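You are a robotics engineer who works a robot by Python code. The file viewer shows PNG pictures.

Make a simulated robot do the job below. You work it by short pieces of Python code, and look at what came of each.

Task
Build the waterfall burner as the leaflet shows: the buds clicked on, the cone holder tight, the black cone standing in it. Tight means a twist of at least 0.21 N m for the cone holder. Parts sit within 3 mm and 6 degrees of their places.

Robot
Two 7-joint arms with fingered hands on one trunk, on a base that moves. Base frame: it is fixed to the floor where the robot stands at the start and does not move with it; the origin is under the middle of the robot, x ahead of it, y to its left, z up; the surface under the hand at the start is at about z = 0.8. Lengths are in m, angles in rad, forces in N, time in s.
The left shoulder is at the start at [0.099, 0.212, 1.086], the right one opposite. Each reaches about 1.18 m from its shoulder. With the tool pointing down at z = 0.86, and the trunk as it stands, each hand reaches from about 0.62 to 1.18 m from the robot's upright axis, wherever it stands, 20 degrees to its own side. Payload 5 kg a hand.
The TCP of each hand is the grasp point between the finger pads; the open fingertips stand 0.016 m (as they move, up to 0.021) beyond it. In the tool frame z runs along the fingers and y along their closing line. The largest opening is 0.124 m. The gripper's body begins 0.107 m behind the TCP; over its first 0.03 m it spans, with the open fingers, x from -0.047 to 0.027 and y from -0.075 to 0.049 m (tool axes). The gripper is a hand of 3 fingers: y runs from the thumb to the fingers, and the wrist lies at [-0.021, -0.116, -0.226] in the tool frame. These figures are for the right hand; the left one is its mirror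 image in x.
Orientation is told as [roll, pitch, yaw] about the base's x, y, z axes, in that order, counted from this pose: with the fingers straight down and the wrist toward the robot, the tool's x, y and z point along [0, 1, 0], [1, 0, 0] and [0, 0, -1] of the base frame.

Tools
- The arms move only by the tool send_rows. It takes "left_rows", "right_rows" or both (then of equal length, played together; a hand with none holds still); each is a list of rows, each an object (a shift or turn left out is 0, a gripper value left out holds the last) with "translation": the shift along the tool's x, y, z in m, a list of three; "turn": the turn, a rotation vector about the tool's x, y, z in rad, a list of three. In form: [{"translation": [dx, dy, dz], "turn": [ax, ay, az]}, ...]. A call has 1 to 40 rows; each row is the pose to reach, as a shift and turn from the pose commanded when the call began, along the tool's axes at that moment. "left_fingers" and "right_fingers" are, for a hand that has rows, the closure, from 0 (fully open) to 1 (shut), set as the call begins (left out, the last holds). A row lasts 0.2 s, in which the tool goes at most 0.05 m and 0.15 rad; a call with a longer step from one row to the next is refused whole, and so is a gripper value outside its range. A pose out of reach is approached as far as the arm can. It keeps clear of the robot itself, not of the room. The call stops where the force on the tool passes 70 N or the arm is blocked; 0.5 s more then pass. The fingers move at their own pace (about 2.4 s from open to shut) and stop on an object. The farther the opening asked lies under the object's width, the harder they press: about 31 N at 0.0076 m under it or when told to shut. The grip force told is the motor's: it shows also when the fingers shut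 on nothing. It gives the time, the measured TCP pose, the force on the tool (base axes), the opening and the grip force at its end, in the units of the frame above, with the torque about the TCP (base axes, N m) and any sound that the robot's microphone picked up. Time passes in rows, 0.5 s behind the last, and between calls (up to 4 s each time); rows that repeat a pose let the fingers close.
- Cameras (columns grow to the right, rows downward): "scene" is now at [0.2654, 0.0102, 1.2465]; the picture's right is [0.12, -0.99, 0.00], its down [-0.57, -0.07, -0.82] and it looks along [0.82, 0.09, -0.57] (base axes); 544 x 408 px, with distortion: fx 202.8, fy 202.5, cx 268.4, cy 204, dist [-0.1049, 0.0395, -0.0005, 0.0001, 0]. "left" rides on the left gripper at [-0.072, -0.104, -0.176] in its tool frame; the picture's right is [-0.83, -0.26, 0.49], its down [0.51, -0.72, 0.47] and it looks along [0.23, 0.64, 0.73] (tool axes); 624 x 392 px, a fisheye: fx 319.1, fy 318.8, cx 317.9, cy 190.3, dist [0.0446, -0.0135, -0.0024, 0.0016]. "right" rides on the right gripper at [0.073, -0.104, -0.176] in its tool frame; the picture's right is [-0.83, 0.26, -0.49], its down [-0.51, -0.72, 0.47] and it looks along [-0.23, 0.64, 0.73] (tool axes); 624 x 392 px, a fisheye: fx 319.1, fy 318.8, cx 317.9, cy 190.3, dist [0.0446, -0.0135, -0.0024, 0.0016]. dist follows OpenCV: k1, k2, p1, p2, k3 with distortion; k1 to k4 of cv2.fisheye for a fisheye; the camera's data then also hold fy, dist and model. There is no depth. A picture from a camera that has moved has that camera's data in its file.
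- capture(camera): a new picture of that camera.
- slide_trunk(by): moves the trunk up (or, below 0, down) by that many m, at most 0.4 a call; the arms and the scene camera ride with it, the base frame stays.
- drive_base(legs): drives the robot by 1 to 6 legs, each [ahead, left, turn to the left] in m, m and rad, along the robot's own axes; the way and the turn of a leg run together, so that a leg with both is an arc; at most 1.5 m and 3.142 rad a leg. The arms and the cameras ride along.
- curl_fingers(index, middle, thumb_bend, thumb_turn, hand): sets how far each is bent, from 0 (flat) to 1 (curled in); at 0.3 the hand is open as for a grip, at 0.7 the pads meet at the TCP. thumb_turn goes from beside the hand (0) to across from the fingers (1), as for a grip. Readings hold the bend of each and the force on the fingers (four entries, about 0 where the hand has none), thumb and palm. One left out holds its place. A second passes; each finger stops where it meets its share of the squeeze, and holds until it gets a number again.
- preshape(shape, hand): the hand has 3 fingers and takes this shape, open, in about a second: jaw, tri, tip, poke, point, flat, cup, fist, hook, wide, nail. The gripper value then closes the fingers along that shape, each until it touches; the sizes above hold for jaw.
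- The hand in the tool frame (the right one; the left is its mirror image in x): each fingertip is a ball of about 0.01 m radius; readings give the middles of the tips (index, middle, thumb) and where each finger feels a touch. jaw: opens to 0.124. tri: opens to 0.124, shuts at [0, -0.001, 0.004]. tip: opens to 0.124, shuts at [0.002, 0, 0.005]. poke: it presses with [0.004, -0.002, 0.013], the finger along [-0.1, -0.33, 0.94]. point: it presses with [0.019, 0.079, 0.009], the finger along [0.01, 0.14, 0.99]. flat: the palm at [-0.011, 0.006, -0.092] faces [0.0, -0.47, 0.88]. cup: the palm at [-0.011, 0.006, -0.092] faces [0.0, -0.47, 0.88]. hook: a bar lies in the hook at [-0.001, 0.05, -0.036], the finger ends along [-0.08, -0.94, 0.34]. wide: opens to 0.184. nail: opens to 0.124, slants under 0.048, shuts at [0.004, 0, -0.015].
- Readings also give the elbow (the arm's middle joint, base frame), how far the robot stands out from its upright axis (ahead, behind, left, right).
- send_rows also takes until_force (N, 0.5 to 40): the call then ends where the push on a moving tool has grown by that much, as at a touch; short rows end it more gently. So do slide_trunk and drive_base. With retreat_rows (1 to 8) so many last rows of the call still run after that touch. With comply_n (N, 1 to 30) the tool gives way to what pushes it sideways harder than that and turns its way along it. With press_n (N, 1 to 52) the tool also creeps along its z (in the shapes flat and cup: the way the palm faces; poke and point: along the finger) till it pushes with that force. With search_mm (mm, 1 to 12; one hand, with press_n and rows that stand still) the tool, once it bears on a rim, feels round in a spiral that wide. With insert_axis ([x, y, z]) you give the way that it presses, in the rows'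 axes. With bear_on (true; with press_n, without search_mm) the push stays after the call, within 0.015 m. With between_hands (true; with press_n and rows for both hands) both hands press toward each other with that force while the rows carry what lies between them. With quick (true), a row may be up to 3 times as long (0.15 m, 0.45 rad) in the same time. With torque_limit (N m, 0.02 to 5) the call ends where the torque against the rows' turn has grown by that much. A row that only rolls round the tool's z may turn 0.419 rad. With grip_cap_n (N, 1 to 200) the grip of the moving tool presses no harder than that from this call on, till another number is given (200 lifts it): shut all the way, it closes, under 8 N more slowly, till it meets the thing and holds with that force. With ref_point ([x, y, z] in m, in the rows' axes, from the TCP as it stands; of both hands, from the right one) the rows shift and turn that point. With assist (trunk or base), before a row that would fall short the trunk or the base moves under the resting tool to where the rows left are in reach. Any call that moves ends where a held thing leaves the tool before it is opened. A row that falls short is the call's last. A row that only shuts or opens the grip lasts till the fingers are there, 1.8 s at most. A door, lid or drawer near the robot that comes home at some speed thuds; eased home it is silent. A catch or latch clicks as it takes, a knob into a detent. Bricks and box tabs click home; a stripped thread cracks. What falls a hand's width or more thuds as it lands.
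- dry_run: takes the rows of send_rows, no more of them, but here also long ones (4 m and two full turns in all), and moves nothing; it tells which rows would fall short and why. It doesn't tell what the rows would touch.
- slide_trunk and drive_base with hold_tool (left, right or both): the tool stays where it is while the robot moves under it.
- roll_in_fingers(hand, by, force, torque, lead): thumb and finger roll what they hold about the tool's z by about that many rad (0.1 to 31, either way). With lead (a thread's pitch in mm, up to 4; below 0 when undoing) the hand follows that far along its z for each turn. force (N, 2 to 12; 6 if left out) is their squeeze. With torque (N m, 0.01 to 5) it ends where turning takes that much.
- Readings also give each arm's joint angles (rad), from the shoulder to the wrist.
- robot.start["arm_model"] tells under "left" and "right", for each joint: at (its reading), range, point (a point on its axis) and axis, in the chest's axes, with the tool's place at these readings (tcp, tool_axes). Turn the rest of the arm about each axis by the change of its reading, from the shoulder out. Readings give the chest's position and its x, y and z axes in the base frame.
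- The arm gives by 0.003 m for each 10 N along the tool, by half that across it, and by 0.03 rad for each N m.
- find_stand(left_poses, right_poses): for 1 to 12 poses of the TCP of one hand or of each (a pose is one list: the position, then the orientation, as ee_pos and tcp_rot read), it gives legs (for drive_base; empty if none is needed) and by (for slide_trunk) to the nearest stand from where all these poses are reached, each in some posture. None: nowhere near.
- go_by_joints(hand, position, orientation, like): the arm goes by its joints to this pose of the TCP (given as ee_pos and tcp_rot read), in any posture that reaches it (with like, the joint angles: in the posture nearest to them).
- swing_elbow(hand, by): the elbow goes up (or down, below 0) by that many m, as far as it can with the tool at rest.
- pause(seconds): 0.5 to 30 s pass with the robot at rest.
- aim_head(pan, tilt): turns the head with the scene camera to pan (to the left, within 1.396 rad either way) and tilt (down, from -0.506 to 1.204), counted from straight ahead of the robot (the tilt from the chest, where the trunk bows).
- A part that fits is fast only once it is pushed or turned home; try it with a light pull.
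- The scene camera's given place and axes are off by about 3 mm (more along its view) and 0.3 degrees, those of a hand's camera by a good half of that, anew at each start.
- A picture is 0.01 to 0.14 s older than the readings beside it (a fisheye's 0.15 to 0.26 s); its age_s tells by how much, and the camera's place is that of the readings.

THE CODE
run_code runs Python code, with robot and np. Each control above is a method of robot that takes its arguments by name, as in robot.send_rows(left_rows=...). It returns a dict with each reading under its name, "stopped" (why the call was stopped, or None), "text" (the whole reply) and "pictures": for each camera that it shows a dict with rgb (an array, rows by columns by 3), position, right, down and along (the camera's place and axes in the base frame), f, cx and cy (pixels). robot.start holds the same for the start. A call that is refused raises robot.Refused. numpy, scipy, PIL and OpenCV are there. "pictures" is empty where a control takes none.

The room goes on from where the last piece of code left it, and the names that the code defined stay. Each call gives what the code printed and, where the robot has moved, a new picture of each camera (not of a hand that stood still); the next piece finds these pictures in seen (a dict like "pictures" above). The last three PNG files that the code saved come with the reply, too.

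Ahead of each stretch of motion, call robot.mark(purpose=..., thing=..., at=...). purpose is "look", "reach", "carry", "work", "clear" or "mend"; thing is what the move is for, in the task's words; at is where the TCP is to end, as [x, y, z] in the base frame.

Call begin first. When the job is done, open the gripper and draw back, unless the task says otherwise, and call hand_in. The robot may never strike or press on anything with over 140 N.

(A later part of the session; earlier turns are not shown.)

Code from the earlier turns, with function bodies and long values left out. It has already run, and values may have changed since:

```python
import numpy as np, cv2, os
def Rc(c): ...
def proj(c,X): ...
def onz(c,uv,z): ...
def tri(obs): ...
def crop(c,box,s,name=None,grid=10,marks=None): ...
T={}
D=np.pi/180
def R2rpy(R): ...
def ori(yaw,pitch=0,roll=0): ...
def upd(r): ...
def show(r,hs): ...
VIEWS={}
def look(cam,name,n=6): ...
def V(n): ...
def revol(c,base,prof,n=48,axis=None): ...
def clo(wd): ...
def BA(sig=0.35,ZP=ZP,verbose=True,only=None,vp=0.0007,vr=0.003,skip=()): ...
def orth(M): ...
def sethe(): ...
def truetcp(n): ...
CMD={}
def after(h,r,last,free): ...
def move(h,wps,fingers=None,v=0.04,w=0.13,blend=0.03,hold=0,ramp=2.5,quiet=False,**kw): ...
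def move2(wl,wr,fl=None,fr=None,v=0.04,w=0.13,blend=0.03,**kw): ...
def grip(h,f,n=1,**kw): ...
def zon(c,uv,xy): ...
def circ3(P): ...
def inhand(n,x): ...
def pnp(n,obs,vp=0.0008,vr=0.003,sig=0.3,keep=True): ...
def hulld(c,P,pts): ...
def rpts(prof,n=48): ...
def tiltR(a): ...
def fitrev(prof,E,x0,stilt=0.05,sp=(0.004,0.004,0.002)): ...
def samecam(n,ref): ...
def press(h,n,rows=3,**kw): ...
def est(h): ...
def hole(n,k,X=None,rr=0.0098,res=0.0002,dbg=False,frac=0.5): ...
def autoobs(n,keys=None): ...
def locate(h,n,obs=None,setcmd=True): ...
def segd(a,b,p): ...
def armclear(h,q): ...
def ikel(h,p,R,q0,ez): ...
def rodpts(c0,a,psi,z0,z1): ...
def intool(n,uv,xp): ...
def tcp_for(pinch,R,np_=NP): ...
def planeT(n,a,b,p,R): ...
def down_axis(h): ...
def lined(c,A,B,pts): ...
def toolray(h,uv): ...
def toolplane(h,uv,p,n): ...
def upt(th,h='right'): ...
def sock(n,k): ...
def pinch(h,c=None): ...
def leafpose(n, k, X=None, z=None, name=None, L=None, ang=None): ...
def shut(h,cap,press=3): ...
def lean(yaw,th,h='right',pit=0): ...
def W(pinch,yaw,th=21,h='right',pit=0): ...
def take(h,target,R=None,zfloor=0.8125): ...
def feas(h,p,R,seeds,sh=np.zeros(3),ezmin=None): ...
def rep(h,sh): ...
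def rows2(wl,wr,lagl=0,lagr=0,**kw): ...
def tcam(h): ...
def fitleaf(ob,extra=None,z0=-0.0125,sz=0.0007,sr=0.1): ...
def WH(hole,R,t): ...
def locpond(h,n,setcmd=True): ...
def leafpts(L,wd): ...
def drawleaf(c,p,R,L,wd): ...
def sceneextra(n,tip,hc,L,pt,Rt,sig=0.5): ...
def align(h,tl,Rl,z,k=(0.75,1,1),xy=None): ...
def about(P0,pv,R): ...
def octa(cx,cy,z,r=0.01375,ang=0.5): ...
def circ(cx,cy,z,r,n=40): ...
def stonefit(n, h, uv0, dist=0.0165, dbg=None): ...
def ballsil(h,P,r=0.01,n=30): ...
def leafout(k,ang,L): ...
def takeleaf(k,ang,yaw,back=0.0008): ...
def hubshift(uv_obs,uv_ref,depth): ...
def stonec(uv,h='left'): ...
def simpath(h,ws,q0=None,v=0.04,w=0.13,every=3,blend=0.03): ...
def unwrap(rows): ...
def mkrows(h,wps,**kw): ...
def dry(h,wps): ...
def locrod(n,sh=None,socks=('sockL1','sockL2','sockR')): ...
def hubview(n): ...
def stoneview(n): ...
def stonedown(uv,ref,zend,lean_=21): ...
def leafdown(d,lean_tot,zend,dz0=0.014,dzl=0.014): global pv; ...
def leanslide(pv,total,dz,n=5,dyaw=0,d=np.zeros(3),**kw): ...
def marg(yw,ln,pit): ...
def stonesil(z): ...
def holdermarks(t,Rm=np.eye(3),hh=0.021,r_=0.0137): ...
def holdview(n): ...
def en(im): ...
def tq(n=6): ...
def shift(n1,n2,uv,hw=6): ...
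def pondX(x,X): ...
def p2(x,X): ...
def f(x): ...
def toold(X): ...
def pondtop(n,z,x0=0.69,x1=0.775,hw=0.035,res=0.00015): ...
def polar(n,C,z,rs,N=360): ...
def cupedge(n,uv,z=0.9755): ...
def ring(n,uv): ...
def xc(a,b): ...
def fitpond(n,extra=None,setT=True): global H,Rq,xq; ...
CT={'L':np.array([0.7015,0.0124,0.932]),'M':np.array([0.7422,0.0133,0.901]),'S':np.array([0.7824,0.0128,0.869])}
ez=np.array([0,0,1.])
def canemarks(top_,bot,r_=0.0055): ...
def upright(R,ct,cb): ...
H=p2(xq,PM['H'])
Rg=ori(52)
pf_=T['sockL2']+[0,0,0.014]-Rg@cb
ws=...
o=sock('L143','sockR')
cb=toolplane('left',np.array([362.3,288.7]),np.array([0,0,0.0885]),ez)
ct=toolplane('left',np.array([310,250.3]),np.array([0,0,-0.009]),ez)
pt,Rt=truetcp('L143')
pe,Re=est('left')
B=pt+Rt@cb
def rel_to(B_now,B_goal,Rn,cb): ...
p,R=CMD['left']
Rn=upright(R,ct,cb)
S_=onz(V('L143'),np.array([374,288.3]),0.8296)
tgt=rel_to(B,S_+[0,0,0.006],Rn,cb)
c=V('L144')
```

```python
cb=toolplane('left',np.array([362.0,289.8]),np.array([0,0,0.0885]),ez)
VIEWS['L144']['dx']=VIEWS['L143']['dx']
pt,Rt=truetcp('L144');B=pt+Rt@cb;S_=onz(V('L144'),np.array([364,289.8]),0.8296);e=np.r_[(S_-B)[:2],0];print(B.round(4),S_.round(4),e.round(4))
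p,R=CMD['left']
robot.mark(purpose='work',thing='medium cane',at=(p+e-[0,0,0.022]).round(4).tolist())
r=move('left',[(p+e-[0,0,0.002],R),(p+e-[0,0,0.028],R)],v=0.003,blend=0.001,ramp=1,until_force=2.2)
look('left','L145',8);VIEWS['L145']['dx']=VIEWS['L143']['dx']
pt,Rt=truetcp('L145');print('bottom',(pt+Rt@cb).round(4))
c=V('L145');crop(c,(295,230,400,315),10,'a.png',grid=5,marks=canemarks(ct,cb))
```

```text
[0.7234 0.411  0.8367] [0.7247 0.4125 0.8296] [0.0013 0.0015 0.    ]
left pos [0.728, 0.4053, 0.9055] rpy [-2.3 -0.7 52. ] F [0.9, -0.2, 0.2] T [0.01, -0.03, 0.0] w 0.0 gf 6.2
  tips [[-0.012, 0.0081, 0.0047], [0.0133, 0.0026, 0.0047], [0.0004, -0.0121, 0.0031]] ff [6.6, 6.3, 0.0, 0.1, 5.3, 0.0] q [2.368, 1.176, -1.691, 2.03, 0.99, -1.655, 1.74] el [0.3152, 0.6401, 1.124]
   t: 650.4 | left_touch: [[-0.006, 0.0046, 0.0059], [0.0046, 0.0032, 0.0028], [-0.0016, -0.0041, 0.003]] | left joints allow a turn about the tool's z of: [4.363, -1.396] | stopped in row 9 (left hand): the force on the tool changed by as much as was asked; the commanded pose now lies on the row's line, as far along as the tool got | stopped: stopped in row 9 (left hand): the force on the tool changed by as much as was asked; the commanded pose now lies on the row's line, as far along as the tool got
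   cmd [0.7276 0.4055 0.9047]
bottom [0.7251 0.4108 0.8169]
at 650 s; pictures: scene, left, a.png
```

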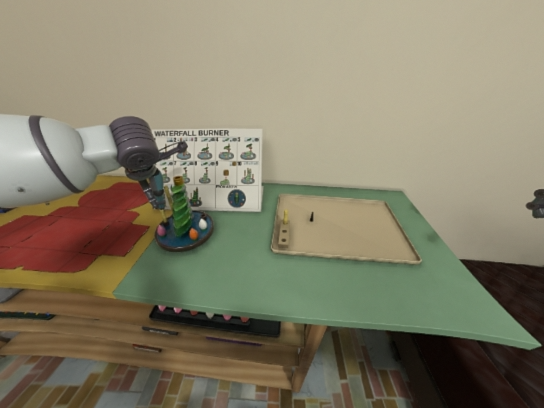

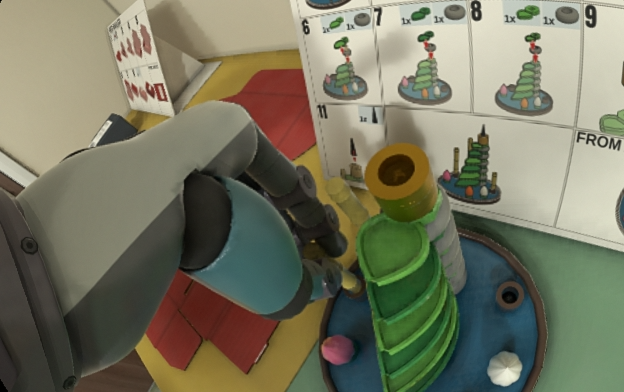

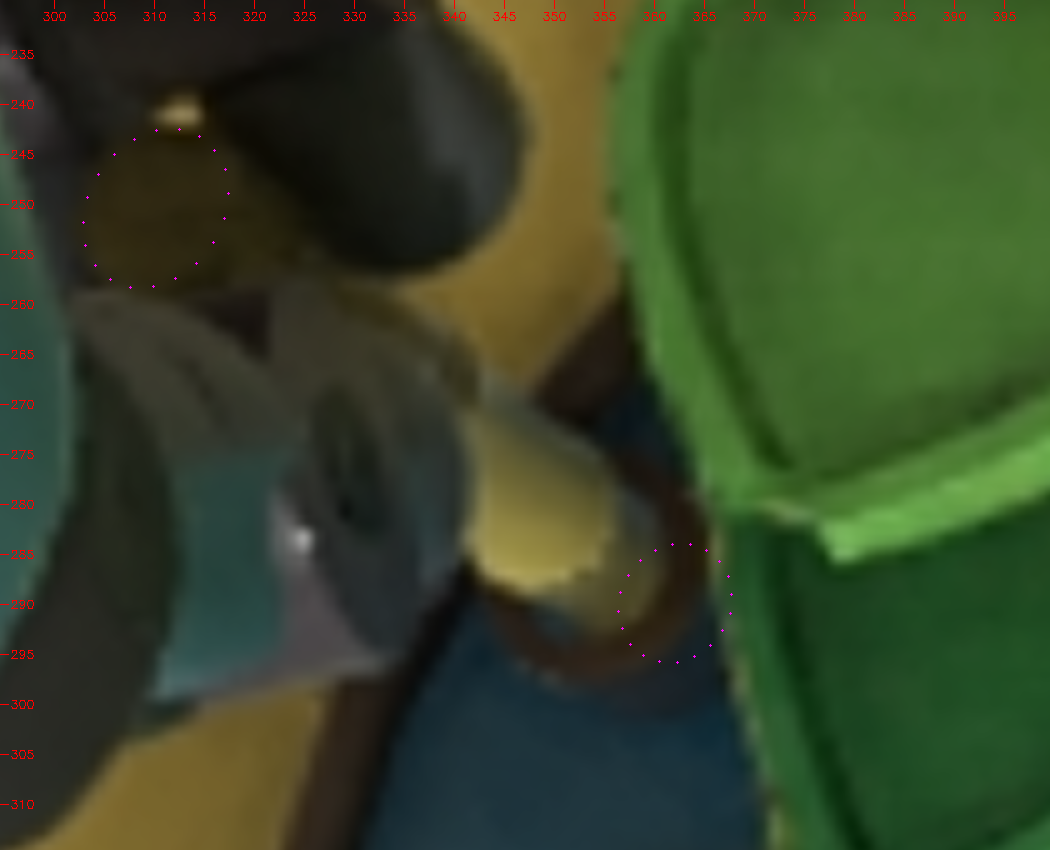

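```python
robot.mark(purpose='work',thing='medium cane',at=(CMD['left'][0]-[0,0,0.002]).round(4).tolist())
r=press('left',3,rows=4,insert_axis=down_axis('left'))
robot.mark(purpose='clear',thing='medium cane',at=(CMD['left'][0]+[0,0,0.1]).round(4).tolist())
r=grip('left',clo(0.02),n=1)
look('left','L146',8);look('scene','S37',6);VIEWS['S37']['dx']=np.zeros(6)
o=sock('L146','sockR');VIEWS['L146']['dx']=VIEWS['L143']['dx'];o=sock('L146','sockR');print(o,proj(V('L146'),T['sockR']))
c=V('L146');crop(c,(285,165,440,320),7,'a.png',grid=10,marks=proj(c,np.vstack([circ(*T['sockL2'],0.0105,30),circ(*T['sockL2'][:2],0.9125,0.0055,20),circ(*T['sockL1'][:2],0.943,0.0055,20),circ(*H,0.01375,30)])))
```

```text
left pos [0.7281, 0.4063, 0.9037] rpy [-2.3 -0.9 52. ] F [-0.1, -0.9, 4.6] T [-0.02, -0.02, -0.02] w 0.0 gf 7.8
  tips [[-0.0137, 0.0075, 0.0043], [0.0133, 0.0026, 0.0047], [0.0004, -0.0121, 0.0031]] ff [5.7, 5.4, 0.0, 0.0, 7.0, 0.1] q [2.367, 1.178, -1.689, 2.032, 0.988, -1.653, 1.74] el [0.3136, 0.6404, 1.1225]
   t: 651.4 | left_mean force: [-0.13, -0.33, 2.06] | left_touch: [[-0.0077, 0.0034, 0.0048], [0.0048, 0.0024, 0.0029], [-0.001, -0.0029, 0.0035]] | right_mean force: [-0.06, -0.06, -0.21] | left joints allow a turn about the tool's z of: [4.363, -1.396] | stopped: None
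left pos [0.728, 0.4063, 0.9038] rpy [-2.3 -0.7 51.9] F [0.3, -0.1, 0.0] T [0.01, 0.0, -0.01] w 0.0194 gf 0.0
  tips [[-0.0118, 0.0199, 0.0044], [0.014, 0.0197, 0.0048], [-0.0004, -0.0209, 0.0039]] ff [0.1, 0.0, 0.0, 0.0, 0.0, 0.0] q [2.367, 1.178, -1.689, 2.032, 0.988, -1.655, 1.74] el [0.3136, 0.6404, 1.1225]
   t: 653.0 | left_mean force: [-0.07, 0.23, 0.39] | right_mean force: [-0.05, 0.2, 0.13] | left joints allow a turn about the tool's z of: [4.363, -1.396] | stopped: None
(array([510.82550143, 294.30952976]), 127) [511.84271809 293.08978701]
at 653 s; pictures: scene, left, a.png
```

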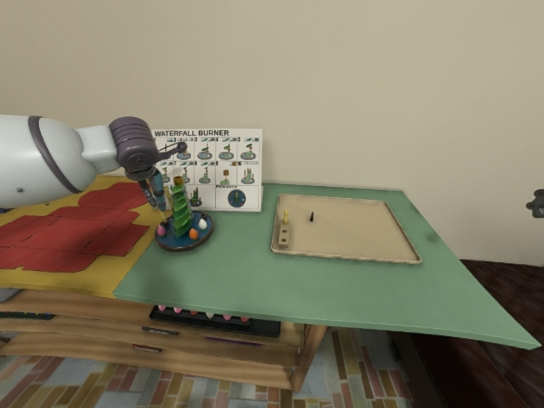

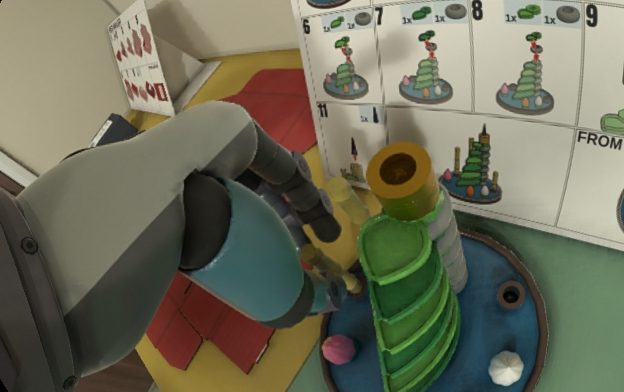

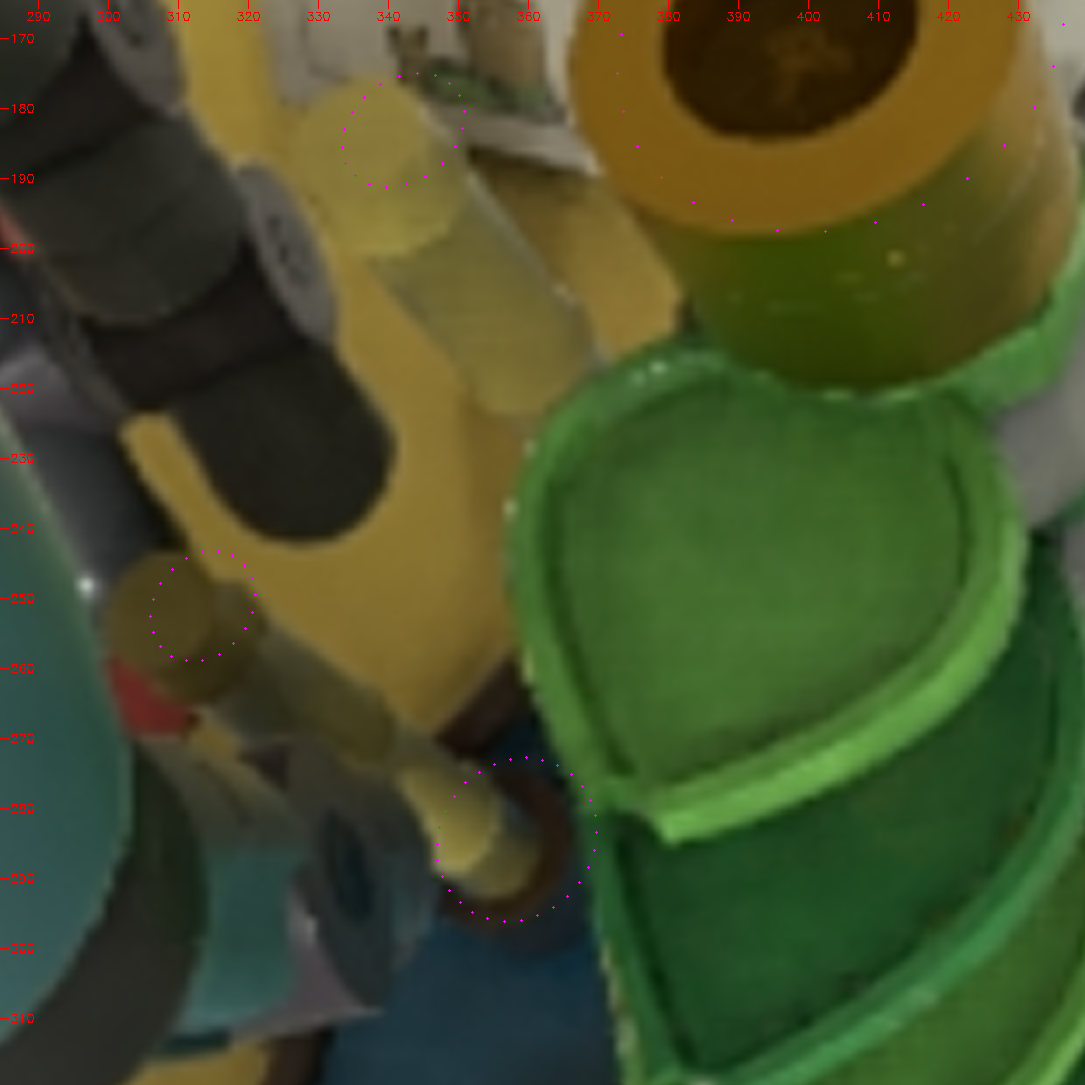

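```python
CT['S']=np.array([0.7797,0.0125,0.8705]);tp=np.array([-0.0006,0,0.0045])
RgS=lean(5,-14,'left');print(R2rpy(RgS)/D,RgS@ez)
p,R=CMD['left']
hov=WH(CT['S']+[0,0,0.028],RgS,tp)
ws=[(np.r_[p[:2],0.95],R),(np.r_[p[:2]+[-0.008,0.0],1.015],ori(48)),(np.array([0.735,0.26,1.02]),lean(30,-4,'left')),(hov[0]+[-0.003,0.03,0.045],lean(7,-13,'left')),hov]
q=simpath('left',ws,every=3,blend=0.02);print(dry('left',ws)[:60])
RpS=lean(8,-14,'left')
print(feas('left',WH(T['sockR']+[0,0,0.043],RpS,tp)[0],RpS,[q]))
ws2=ws+[(np.array([0.76,0.15,0.95]),RpS),WH(T['sockR']+[0,0,0.043],RpS,tp)];print(dry('left',ws2)[:300])
```

```text
[1.40000000e+01 1.27222187e-14 5.00000000e+00] [-0.02108488  0.24100131 -0.97029573]
0 [0.728 0.406 0.912] [ 2.38  1.18 -1.68  2.03  1.   -1.66  1.73] 0.0 clr (array([0.384, 1.   ]), array([0.312, 0.639, 1.125]))
3 [0.721 0.399 1.012] [ 2.54  1.15 -1.66  1.99  1.14 -1.76  1.57] 0.0 clr (array([0.445, 1.   ]), array([0.314, 0.633, 1.164]))
6 [0.733 0.281 1.019] [ 2.58  0.97 -1.69  2.01  1.19 -1.71  1.51] 0.0 clr (array([0.385, 1.   ]), array([0.378, 0.586, 1.197]))
9 [0.753 0.168 0.99 ] [ 2.53  0.76 -1.7   1.97  1.17 -1.66  1.47] 0.0 clr (array([0.307, 1.   ]), array([0.45 , 0.516, 1.206]))
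12 [0.774 0.057 0.953] [ 2.48  0.54 -1.73  1.87  1.13 -1.61  1.39] 0.0 clr (array([0.248, 1.   ]), array([0.511, 0.428, 1.203]))
15 [0.78  0.012 0.903] [ 2.42  0.45 -1.76  1.82  1.07 -1.57  1.4 ] 0.0 clr (array([0.203, 0.982]), array([0.534, 0.387, 1.183]))
every row is in reach
left fingertips at the last pose, as n
(np.float64(0.5301559762376455), np.float64(3.0055459195388367e-13), np.float64(0.5301559762677011), array([ 2.42726307,  0.97455655, -1.8312672 ,  1.98311402,  0.97064702,
       -1.39704046,  1.14749818]))
every row is in reach
left fingertips at the last pose, as now bent (base frame): [[0.792, 0.283, 0.868], [0.789, 0.307, 0.874], [0.751, 0.289, 0.871]]
at 653 s; pictures: scene
```

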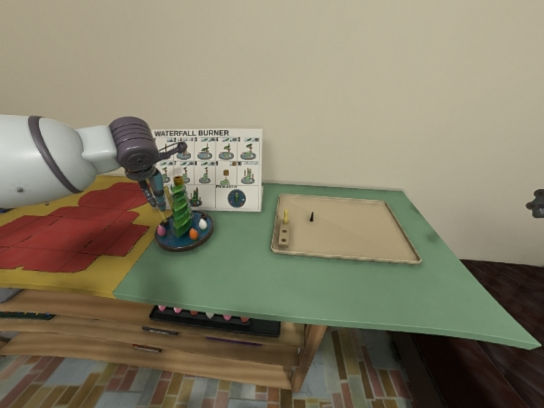

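```python
robot.mark(purpose='reach',thing='short cane',at=WH(CT['S']-[0,0,0.01],RgS,tp)[0].round(4).tolist())
r=move('left',ws,blend=0.02)
r=upd(robot.preshape(shape='tip',hand='left'));show(r,['left'])
look('left','L147',8)
c=V('L147');crop(c,(290,210,430,320),9,'a.png',grid=10,marks=proj(c,np.vstack([circ(*CT['S'],0.0055,12)]+[circ(*T['h'+k],0.007,16) for k in CT])))
```

```text
left pos [0.7812, 0.0117, 0.9001] rpy [14.2  0.1  4.9] F [-0.6, 0.5, -0.3] T [0.02, 0.01, -0.01] w 0.0189 gf 0.1
  tips [[-0.0119, 0.0188, 0.0051], [0.014, 0.0197, 0.0048], [-0.0004, -0.0209, 0.0039]] ff [0.1, 0.0, 0.1, 0.1, 0.1, 0.0] q [2.361, 0.452, -1.7, 1.819, 1.028, -1.613, 1.37] el [0.5398, 0.3886, 1.1587]
   t: 656.9 | left joints allow a turn about the tool's z of: [3.84, -2.094] | stopped: None
   cmd [0.7797 0.012  0.903 ]
left pos [0.7812, 0.0118, 0.9001] rpy [14.2  0.1  4.9] F [0.7, 0.4, -0.7] T [0.0, 0.01, 0.01] w 0.1124 gf 0.0
  tips [[-0.0009, 0.0657, 0.005], [0.0133, -0.0044, -0.0549], [-0.0003, -0.071, 0.0033]] ff [0.0, 0.0, 0.0, 0.0, 0.0, 0.0] q [2.361, 0.454, -1.698, 1.82, 1.028, -1.613, 1.372] el [0.5398, 0.3886, 1.1587]
   t: 657.8 | stopped: None
at 661 s; pictures: scene, left, a.png
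```

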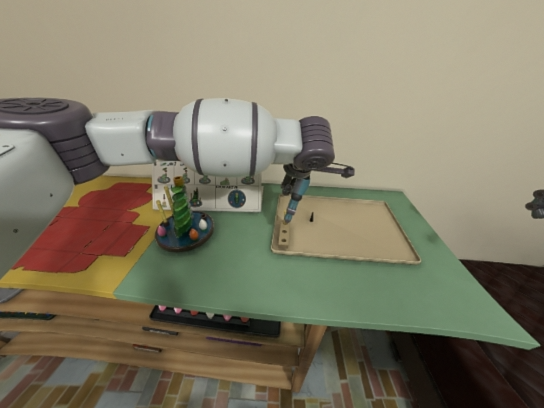

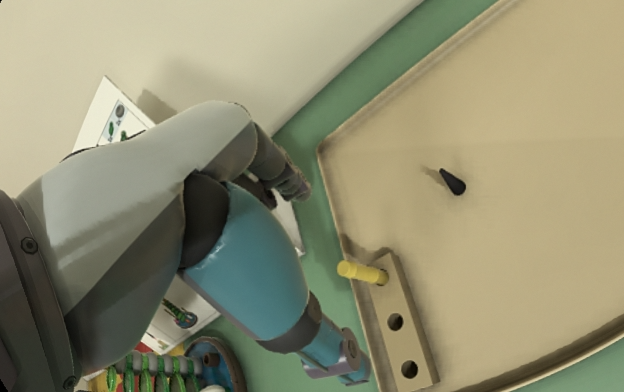

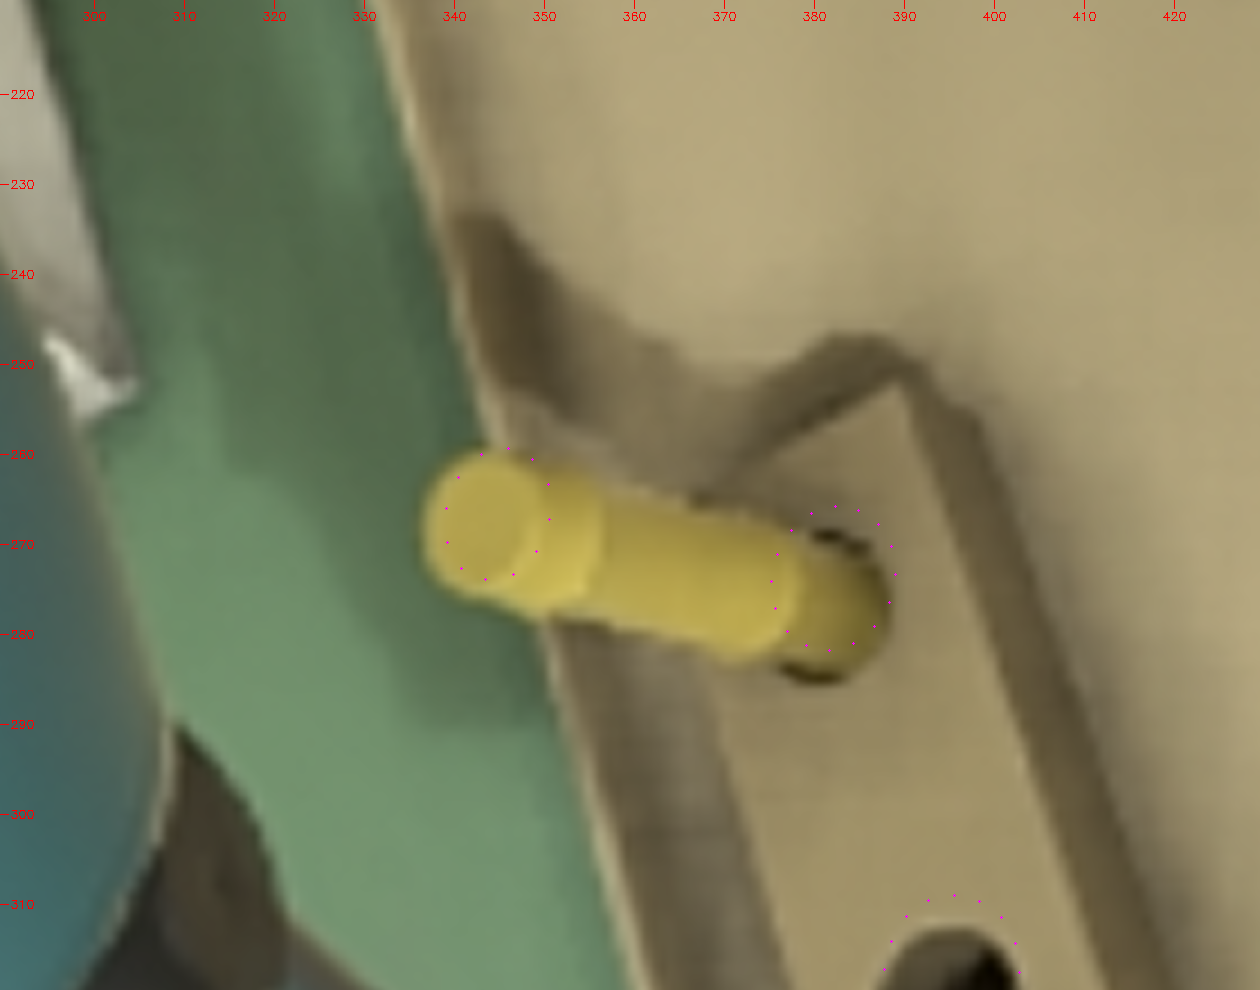

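```python
X,res=tri([(V('L140'),np.array([356,227.])),(V('L147'),np.array([343,267.8])),(V('L131'),np.array([503,44.]))]);print(X.round(4),res)
pt,Rt=truetcp('L147');X=onz(V('L147'),np.array([343,267.8]),0.8705);Xh=onz(V('L147'),np.array([381.2,277]),0.818);pe=est('left')[0];p,R=CMD['left']
e=(X-[0,0,0.010])-(pt+Rt@tp);print(X.round(4),Xh.round(4),pt.round(4),pe.round(4),p.round(4),'need',e.round(4))
d=e-0.3*(p-pe);print(d.round(4))
robot.mark(purpose='reach',thing='short cane',at=(p+d).round(4).tolist())
r=move('left',[(p+np.r_[d[:2],-0.012],R),(p+d,R)],fingers=clo(0.026),v=0.006,ramp=1.5,blend=0.006,hold=1)
look('left','L148',6)
c=V('L148');u=R.T@np.array([0,0,-1.]);crop(c,(280,200,420,320),8,'a.png',grid=10,marks=proj(tcam('left'),np.vstack([tp+(circ(0,0,0,0.0055,20)@R)+u*s_ for s_ in(-0.01,0.0425)])))
```

```text
[0.7788 0.0128 0.8717] [array([-0.8, -0.5]), array([ 0.8, -0.2]), array([0.3, 0.1])]
[0.7795 0.0143 0.8705] [0.7797 0.014  0.818 ] [0.7806 0.012  0.9005] [0.7815 0.0114 0.9007] [0.7797 0.012  0.903 ] need [-0.001   0.0017 -0.0355]
[-0.0005  0.0016 -0.0362]
left pos [0.7795, 0.0133, 0.8642] rpy [14.2  0.1  4.9] F [-0.1, -0.8, 0.3] T [0.02, 0.03, 0.02] w 0.0269 gf 0.0
  tips [[-0.0017, 0.0208, 0.0043], [0.013, -0.0044, -0.058], [0.0006, -0.0217, 0.0032]] ff [0.1, 0.0, 0.0, 0.0, 0.1, 0.0] q [2.321, 0.457, -1.728, 1.833, 0.983, -1.59, 1.401] el [0.5397, 0.3916, 1.1403]
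   t: 663.5 | left joints allow a turn about the tool's z of: [4.014, -2.094] | stopped: None
   cmd [0.7793 0.0136 0.8668]
at 663 s; pictures: scene, left, a.png
```

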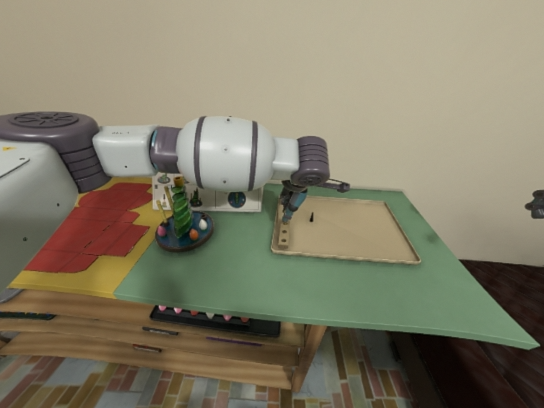

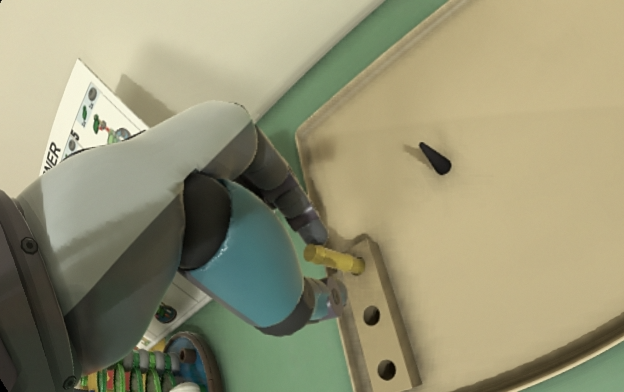

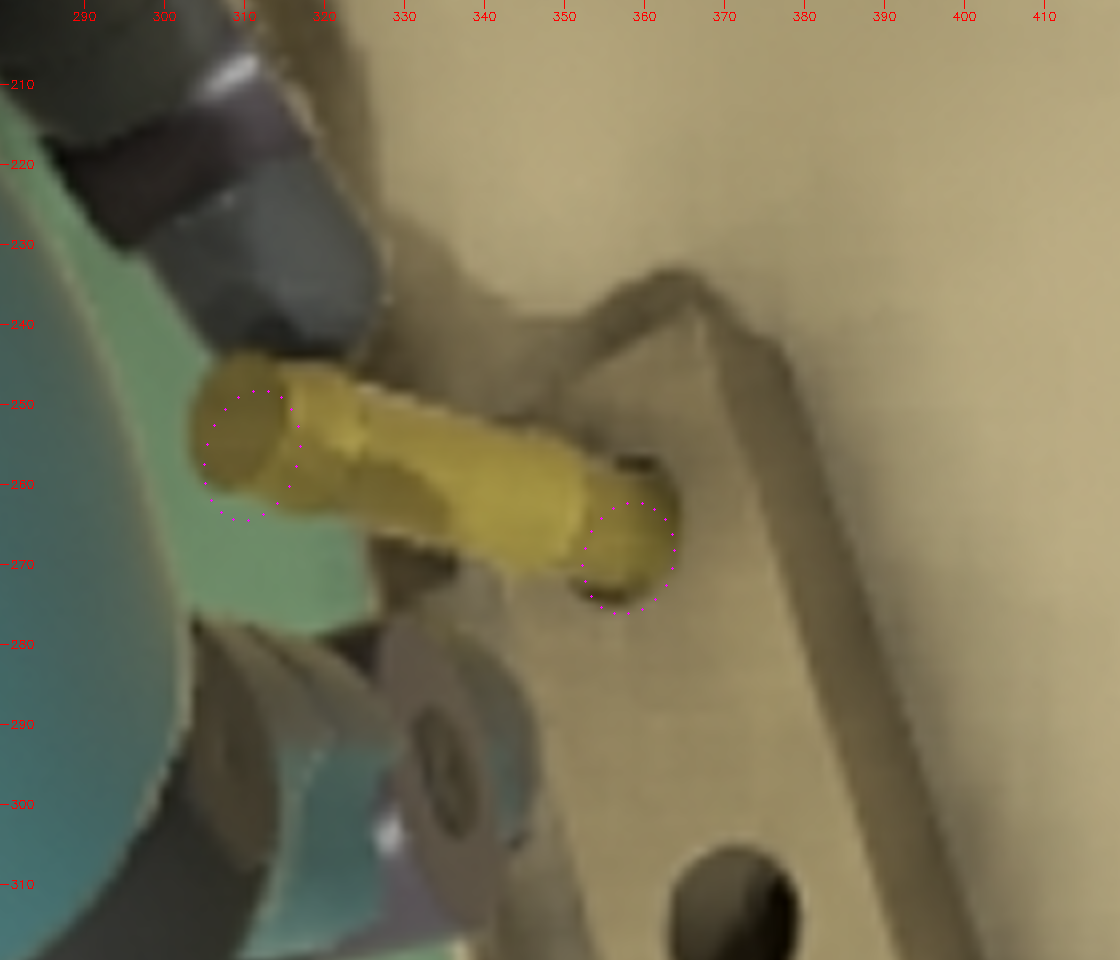

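```python
p,R=CMD['left'];u=R.T@np.array([0,0,-1.])
a=toolplane('left',np.array([309.5,252.3]),tp-0.0105*u,u);b=toolplane('left',np.array([357.3,265.7]),tp+0.042*u,u)
e=(a+0.0105*u-tp)*0.7+(b-0.042*u-tp)*0.3;print(a.round(4),b.round(4),e.round(4))
robot.mark(purpose='reach',thing='short cane',at=(p+R@e).round(4).tolist())
r=move('left',[(p+R@e,R)],fingers=1.0,v=0.004,ramp=1,hold=5,grip_cap_n=8)
look('left','L149',4)
crop(V('L149'),(280,210,400,310),8,'b.png',grid=10)
if r['left_finger forces'][0]>2 and r['left_finger forces'][4]>2:
    p,R=CMD['left']
    robot.mark(purpose='carry',thing='short cane',at=[0.772,0.29,0.877])
    r=move('left',[(p+[0,0,0.045],R)],v=0.011,ramp=1.5)
    look('left','L150',8)
    crop(V('L150'),(280,210,400,310),10,'a.png',grid=10,marks=proj(tcam('left'),np.vstack([tp+(circ(0,0,0,0.0055,20)@R)+u*s_ for s_ in(-0.0105,0.0575)])))
```

```text
[ 0.0017  0.003  -0.0057] [-0.0115  0.0027  0.0451] [-0.0004  0.0029 -0.0001]
left pos [0.7825, 0.013, 0.8654] rpy [14.2  0.1  4.9] F [-0.5, 0.0, 0.1] T [-0.01, 0.01, 0.06] w 0.0094 gf 8.1
  tips [[-0.0031, 0.0135, 0.0052], [0.0131, -0.0039, -0.0665], [-0.0004, -0.0139, 0.0041]] ff [6.1, 0.0, 0.0, 0.0, 6.3, 0.1] q [2.321, 0.457, -1.726, 1.824, 0.983, -1.587, 1.395] el [0.5405, 0.3911, 1.1423]
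   t: 665.4 | left_mean force: [0.08, -0.12, 0.06] | left_touch: [[-0.0034, 0.0058, 0.0049], -, [-0.0021, -0.0059, 0.0027]] | right_mean force: [-0.17, -0.01, -0.11] | left joints allow a turn about the tool's z of: [4.014, -2.094] | stopped: None
   cmd [0.7822 0.0134 0.8668]
left pos [0.7819, 0.0153, 0.9109] rpy [14.   0.1  4.9] F [-1.3, 0.5, -1.0] T [-0.02, 0.01, 0.0] w 0.0094 gf 7.9
  tips [[-0.0031, 0.0135, 0.0052], [0.0127, -0.0035, -0.0697], [-0.0004, -0.0139, 0.0041]] ff [6.0, 0.0, 0.1, 0.1, 6.3, 0.0] q [2.377, 0.461, -1.695, 1.82, 1.042, -1.614, 1.361] el [0.5364, 0.3899, 1.165]
   t: 666.9 | left_touch: [[-0.0028, 0.0059, 0.004], -, [-0.0018, -0.0065, 0.0035]] | left joints allow a turn about the tool's z of: [3.84, -2.094] | stopped: None
   cmd [0.7822 0.0134 0.9118]
at 667 s; pictures: scene, left, b.png, a.png
```

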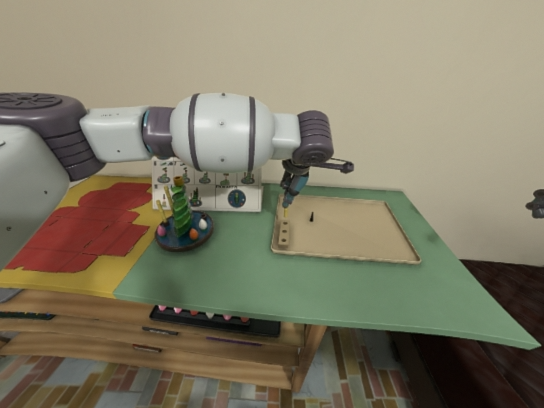

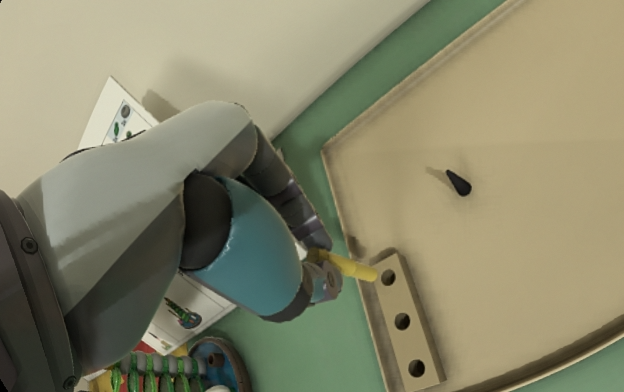

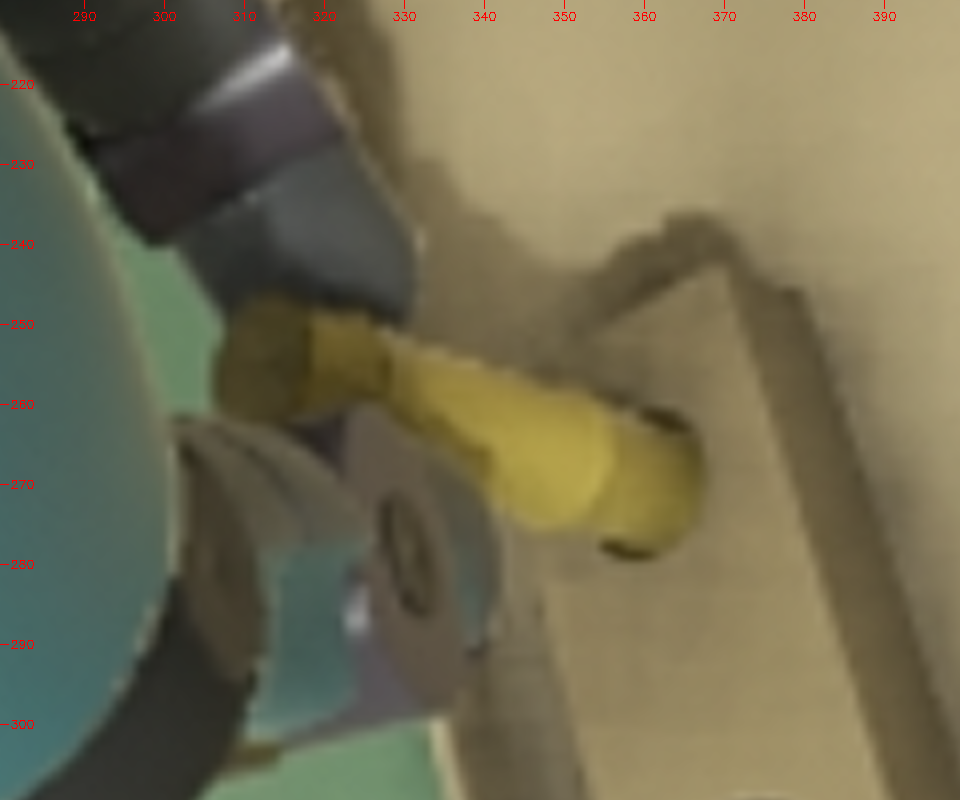

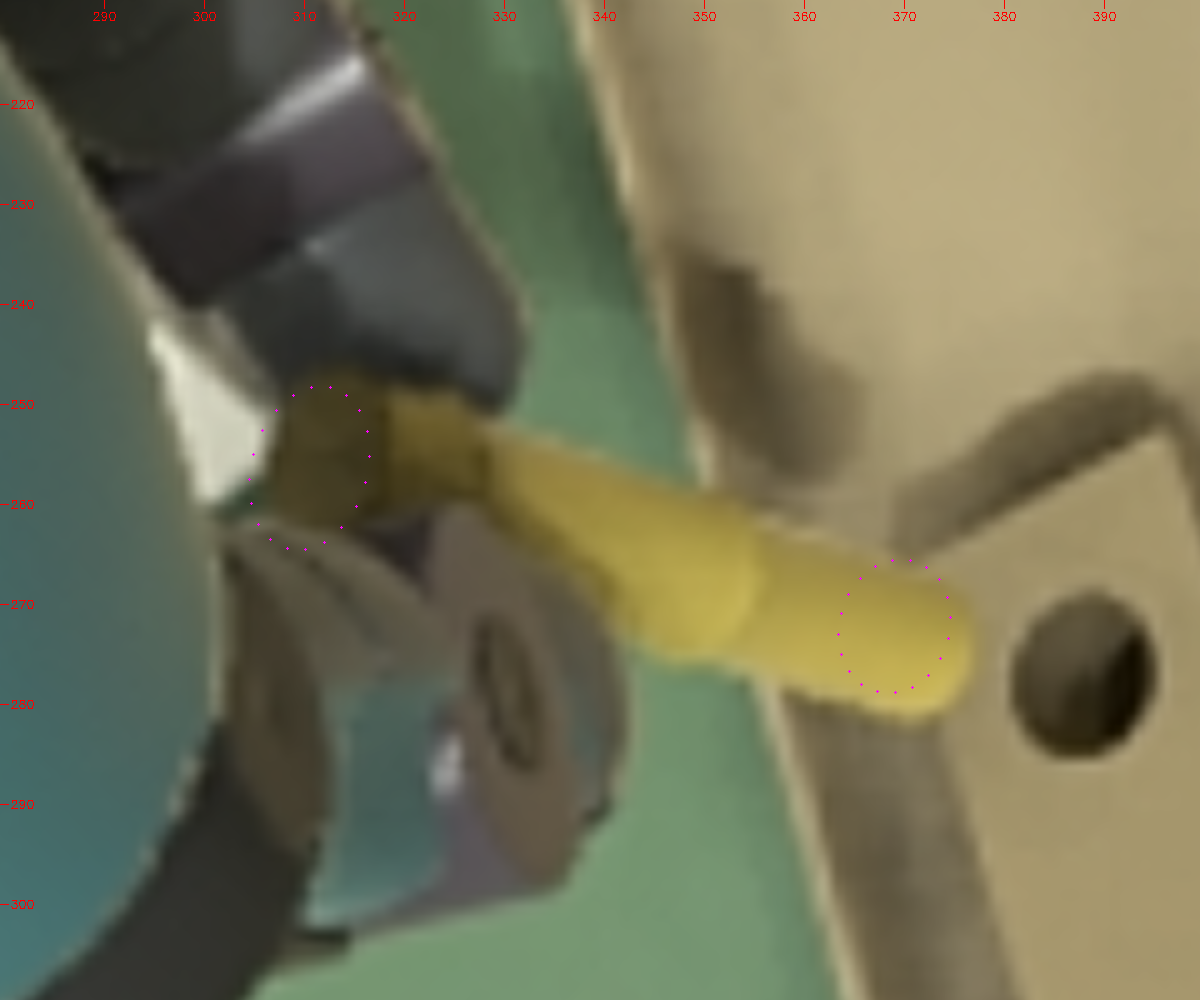

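```python
p,R=CMD['left'];u=R.T@np.array([0,0,-1.])
ct=toolplane('left',np.array([312.3,254.7]),tp-0.0105*u,u);cb=toolplane('left',np.array([371.2,274.5]),tp+0.0575*u,u)
print(ct.round(4),cb.round(4),(R@(cb-ct)).round(4))
RpS=upright(lean(8,-14,'left'),ct,cb);print(R2rpy(RpS)/D)
end=WH(T['sockR']+[0,-0.001,0.012],RpS,cb)
ws=[(np.array([0.775,0.06,0.935]),R),(end[0]+[-0.002,-0.04,0.028],RpS),end]
print(dry('left',ws)[:60])
robot.mark(purpose='carry',thing='short cane',at=(end[0]-[0,0,0.028]).round(4).tolist())
r=move('left',ws,v=0.03,blend=0.03,ramp=3)
look('left','L151',8);look('scene','S38',6);VIEWS['S38']['dx']=np.zeros(6)
c=V('L151')
def canemarks2(a,b,r_=0.0055):
    R=CMD['left'][1];return proj(tcam('left'),np.vstack([q_+circ(0,0,0,r_,20)@R for q_ in(a,b)]))
crop(c,(285,215,425,320),9,'a.png',grid=10,marks=np.vstack([canemarks2(ct,cb),proj(c,circ(*T['sockR'],0.0105,30))]))
crop(V('S38'),(145,150,245,265),9,'b.png',grid=10)
```

```text
[ 0.0001  0.0001 -0.0061] [-0.0156 -0.0029  0.06  ] [-0.0031  0.0005 -0.068 ]
[13.35429571 -2.54372587  8.01433598]
every row is in reach
left fingertips at the last pose, as n
left pos [0.7735, 0.292, 0.9022] rpy [13.4 -2.6  7.8] F [-0.4, 0.5, -0.6] T [0.01, 0.02, 0.02] w 0.0094 gf 7.5
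  tips [[-0.0031, 0.0135, 0.0052], [0.0127, -0.0035, -0.0697], [-0.0004, -0.0139, 0.0041]] ff [6.1, 0.0, 0.0, 0.0, 6.2, 0.0] q [2.403, 1.0, -1.747, 2.007, 0.944, -1.429, 1.133] el [0.3836, 0.5949, 1.1408]
   t: 670.1 | left_touch: [[-0.0024, 0.0064, 0.0048], -, [-0.0014, -0.0059, 0.0031]] | left joints allow a turn about the tool's z of: [3.84, -2.094] | stopped: None
   cmd [0.771  0.2917 0.9036]
at 670 s; pictures: scene, left, a.png, b.png
```

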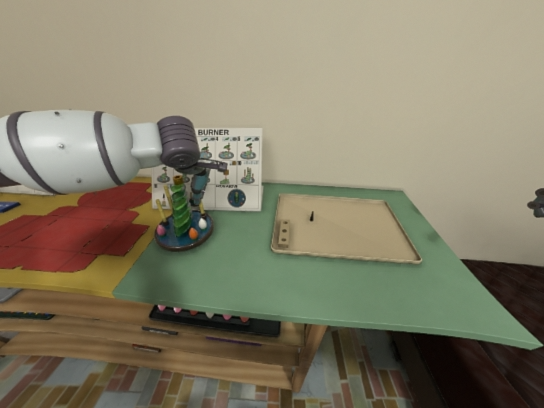

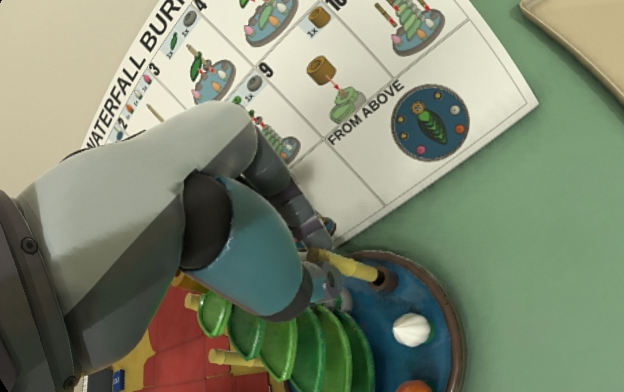

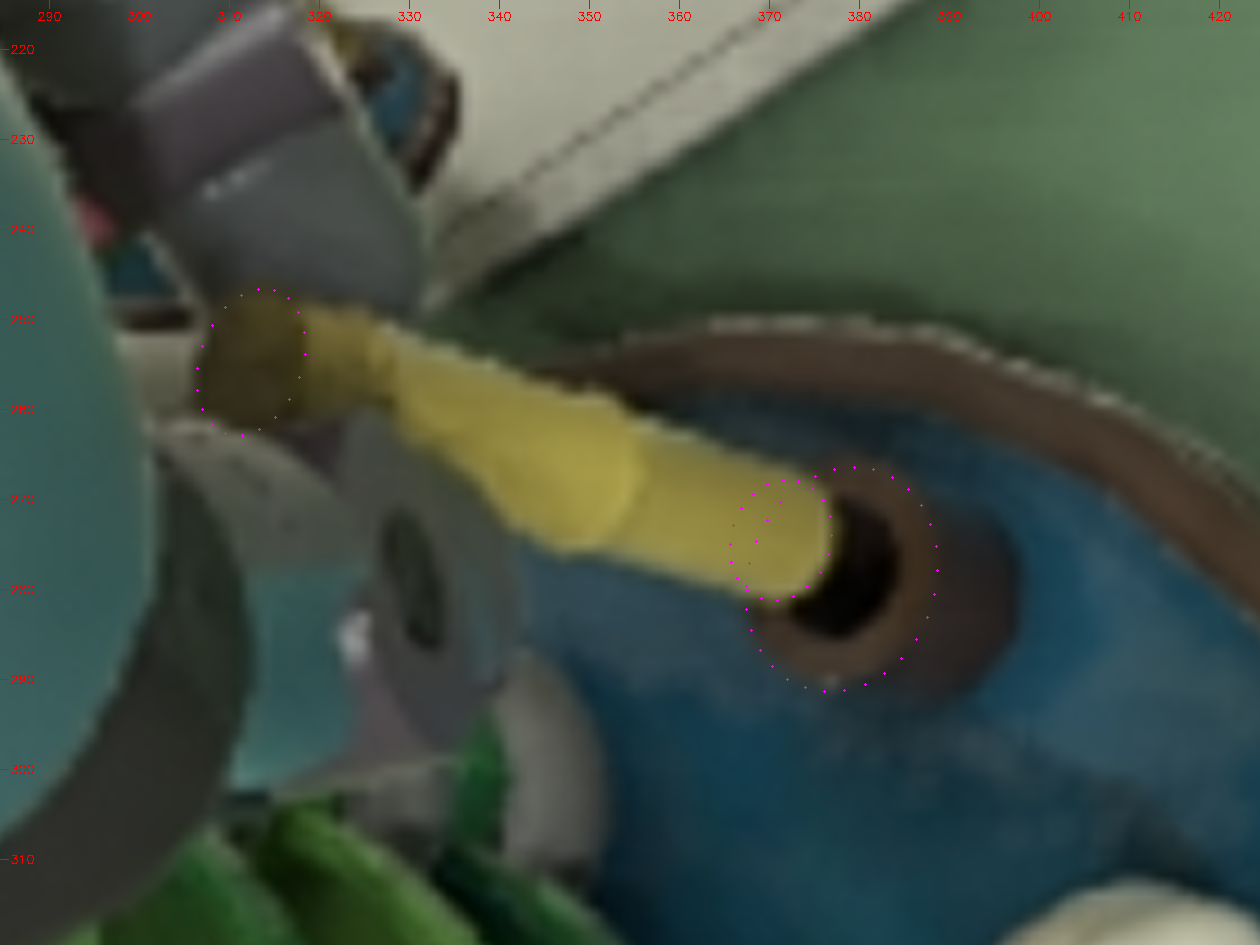

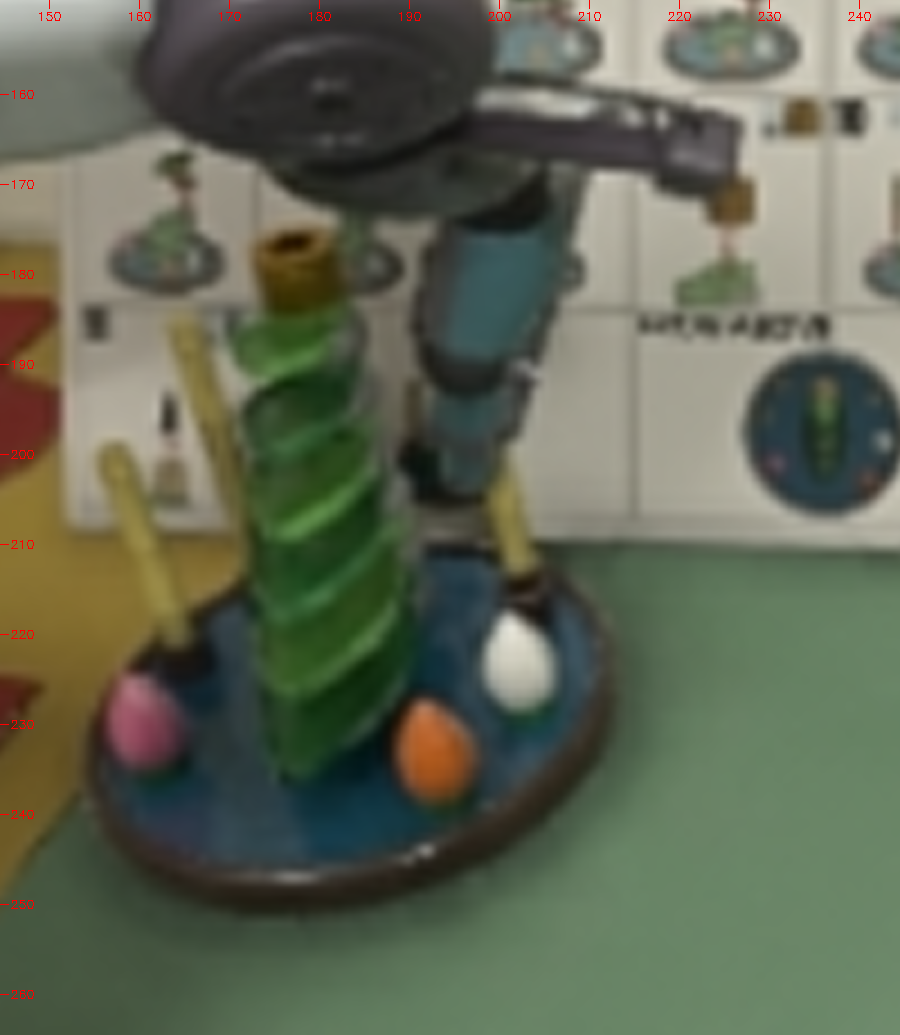

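```python
pt,Rt=truetcp('L151');pe=est('left')[0];B=pt+Rt@cb;S_=onz(V('L151'),np.array([378.3,277.8]),0.8296);e=np.r_[(S_-B)[:2],0];p,R=CMD['left']
print(B.round(4),S_.round(4),e.round(4),'cmd-est',(p-pe).round(4))
d=e-0.3*np.r_[(p-pe)[:2],0]
robot.mark(purpose='work',thing='short cane',at=(p+d-[0,0,0.027]).round(4).tolist())
r=move('left',[(p+d-[0,0,B[2]-0.8336],R)],v=0.004,ramp=1)
look('left','L152',8)
c=V('L152');crop(c,(340,250,400,300),16,'a.png',grid=5,marks=canemarks2(ct,cb))
```

```text
[0.773  0.2911 0.8389] [0.7717 0.2907 0.8296] [-0.0013 -0.0004  0.    ] cmd-est [-0.0023 -0.0008  0.0011]
left pos [0.7716, 0.2917, 0.896] rpy [13.4 -2.6  7.8] F [-0.3, -1.2, -0.2] T [-0.01, -0.02, -0.02] w 0.0094 gf 8.0
  tips [[-0.0031, 0.0135, 0.0052], [0.0127, -0.0035, -0.0697], [-0.0004, -0.0139, 0.0041]] ff [6.1, 0.1, 0.0, 0.0, 6.0, 0.0] q [2.395, 1.0, -1.749, 2.014, 0.935, -1.428, 1.141] el [0.3832, 0.5953, 1.1361]
   t: 671.0 | left_touch: [[-0.0031, 0.0057, 0.0045], -, [-0.0031, -0.0061, 0.0027]] | left joints allow a turn about the tool's z of: [3.84, -2.094] | stopped: None
   cmd [0.7704 0.2915 0.8983]
at 671 s; pictures: scene, left, a.png
```

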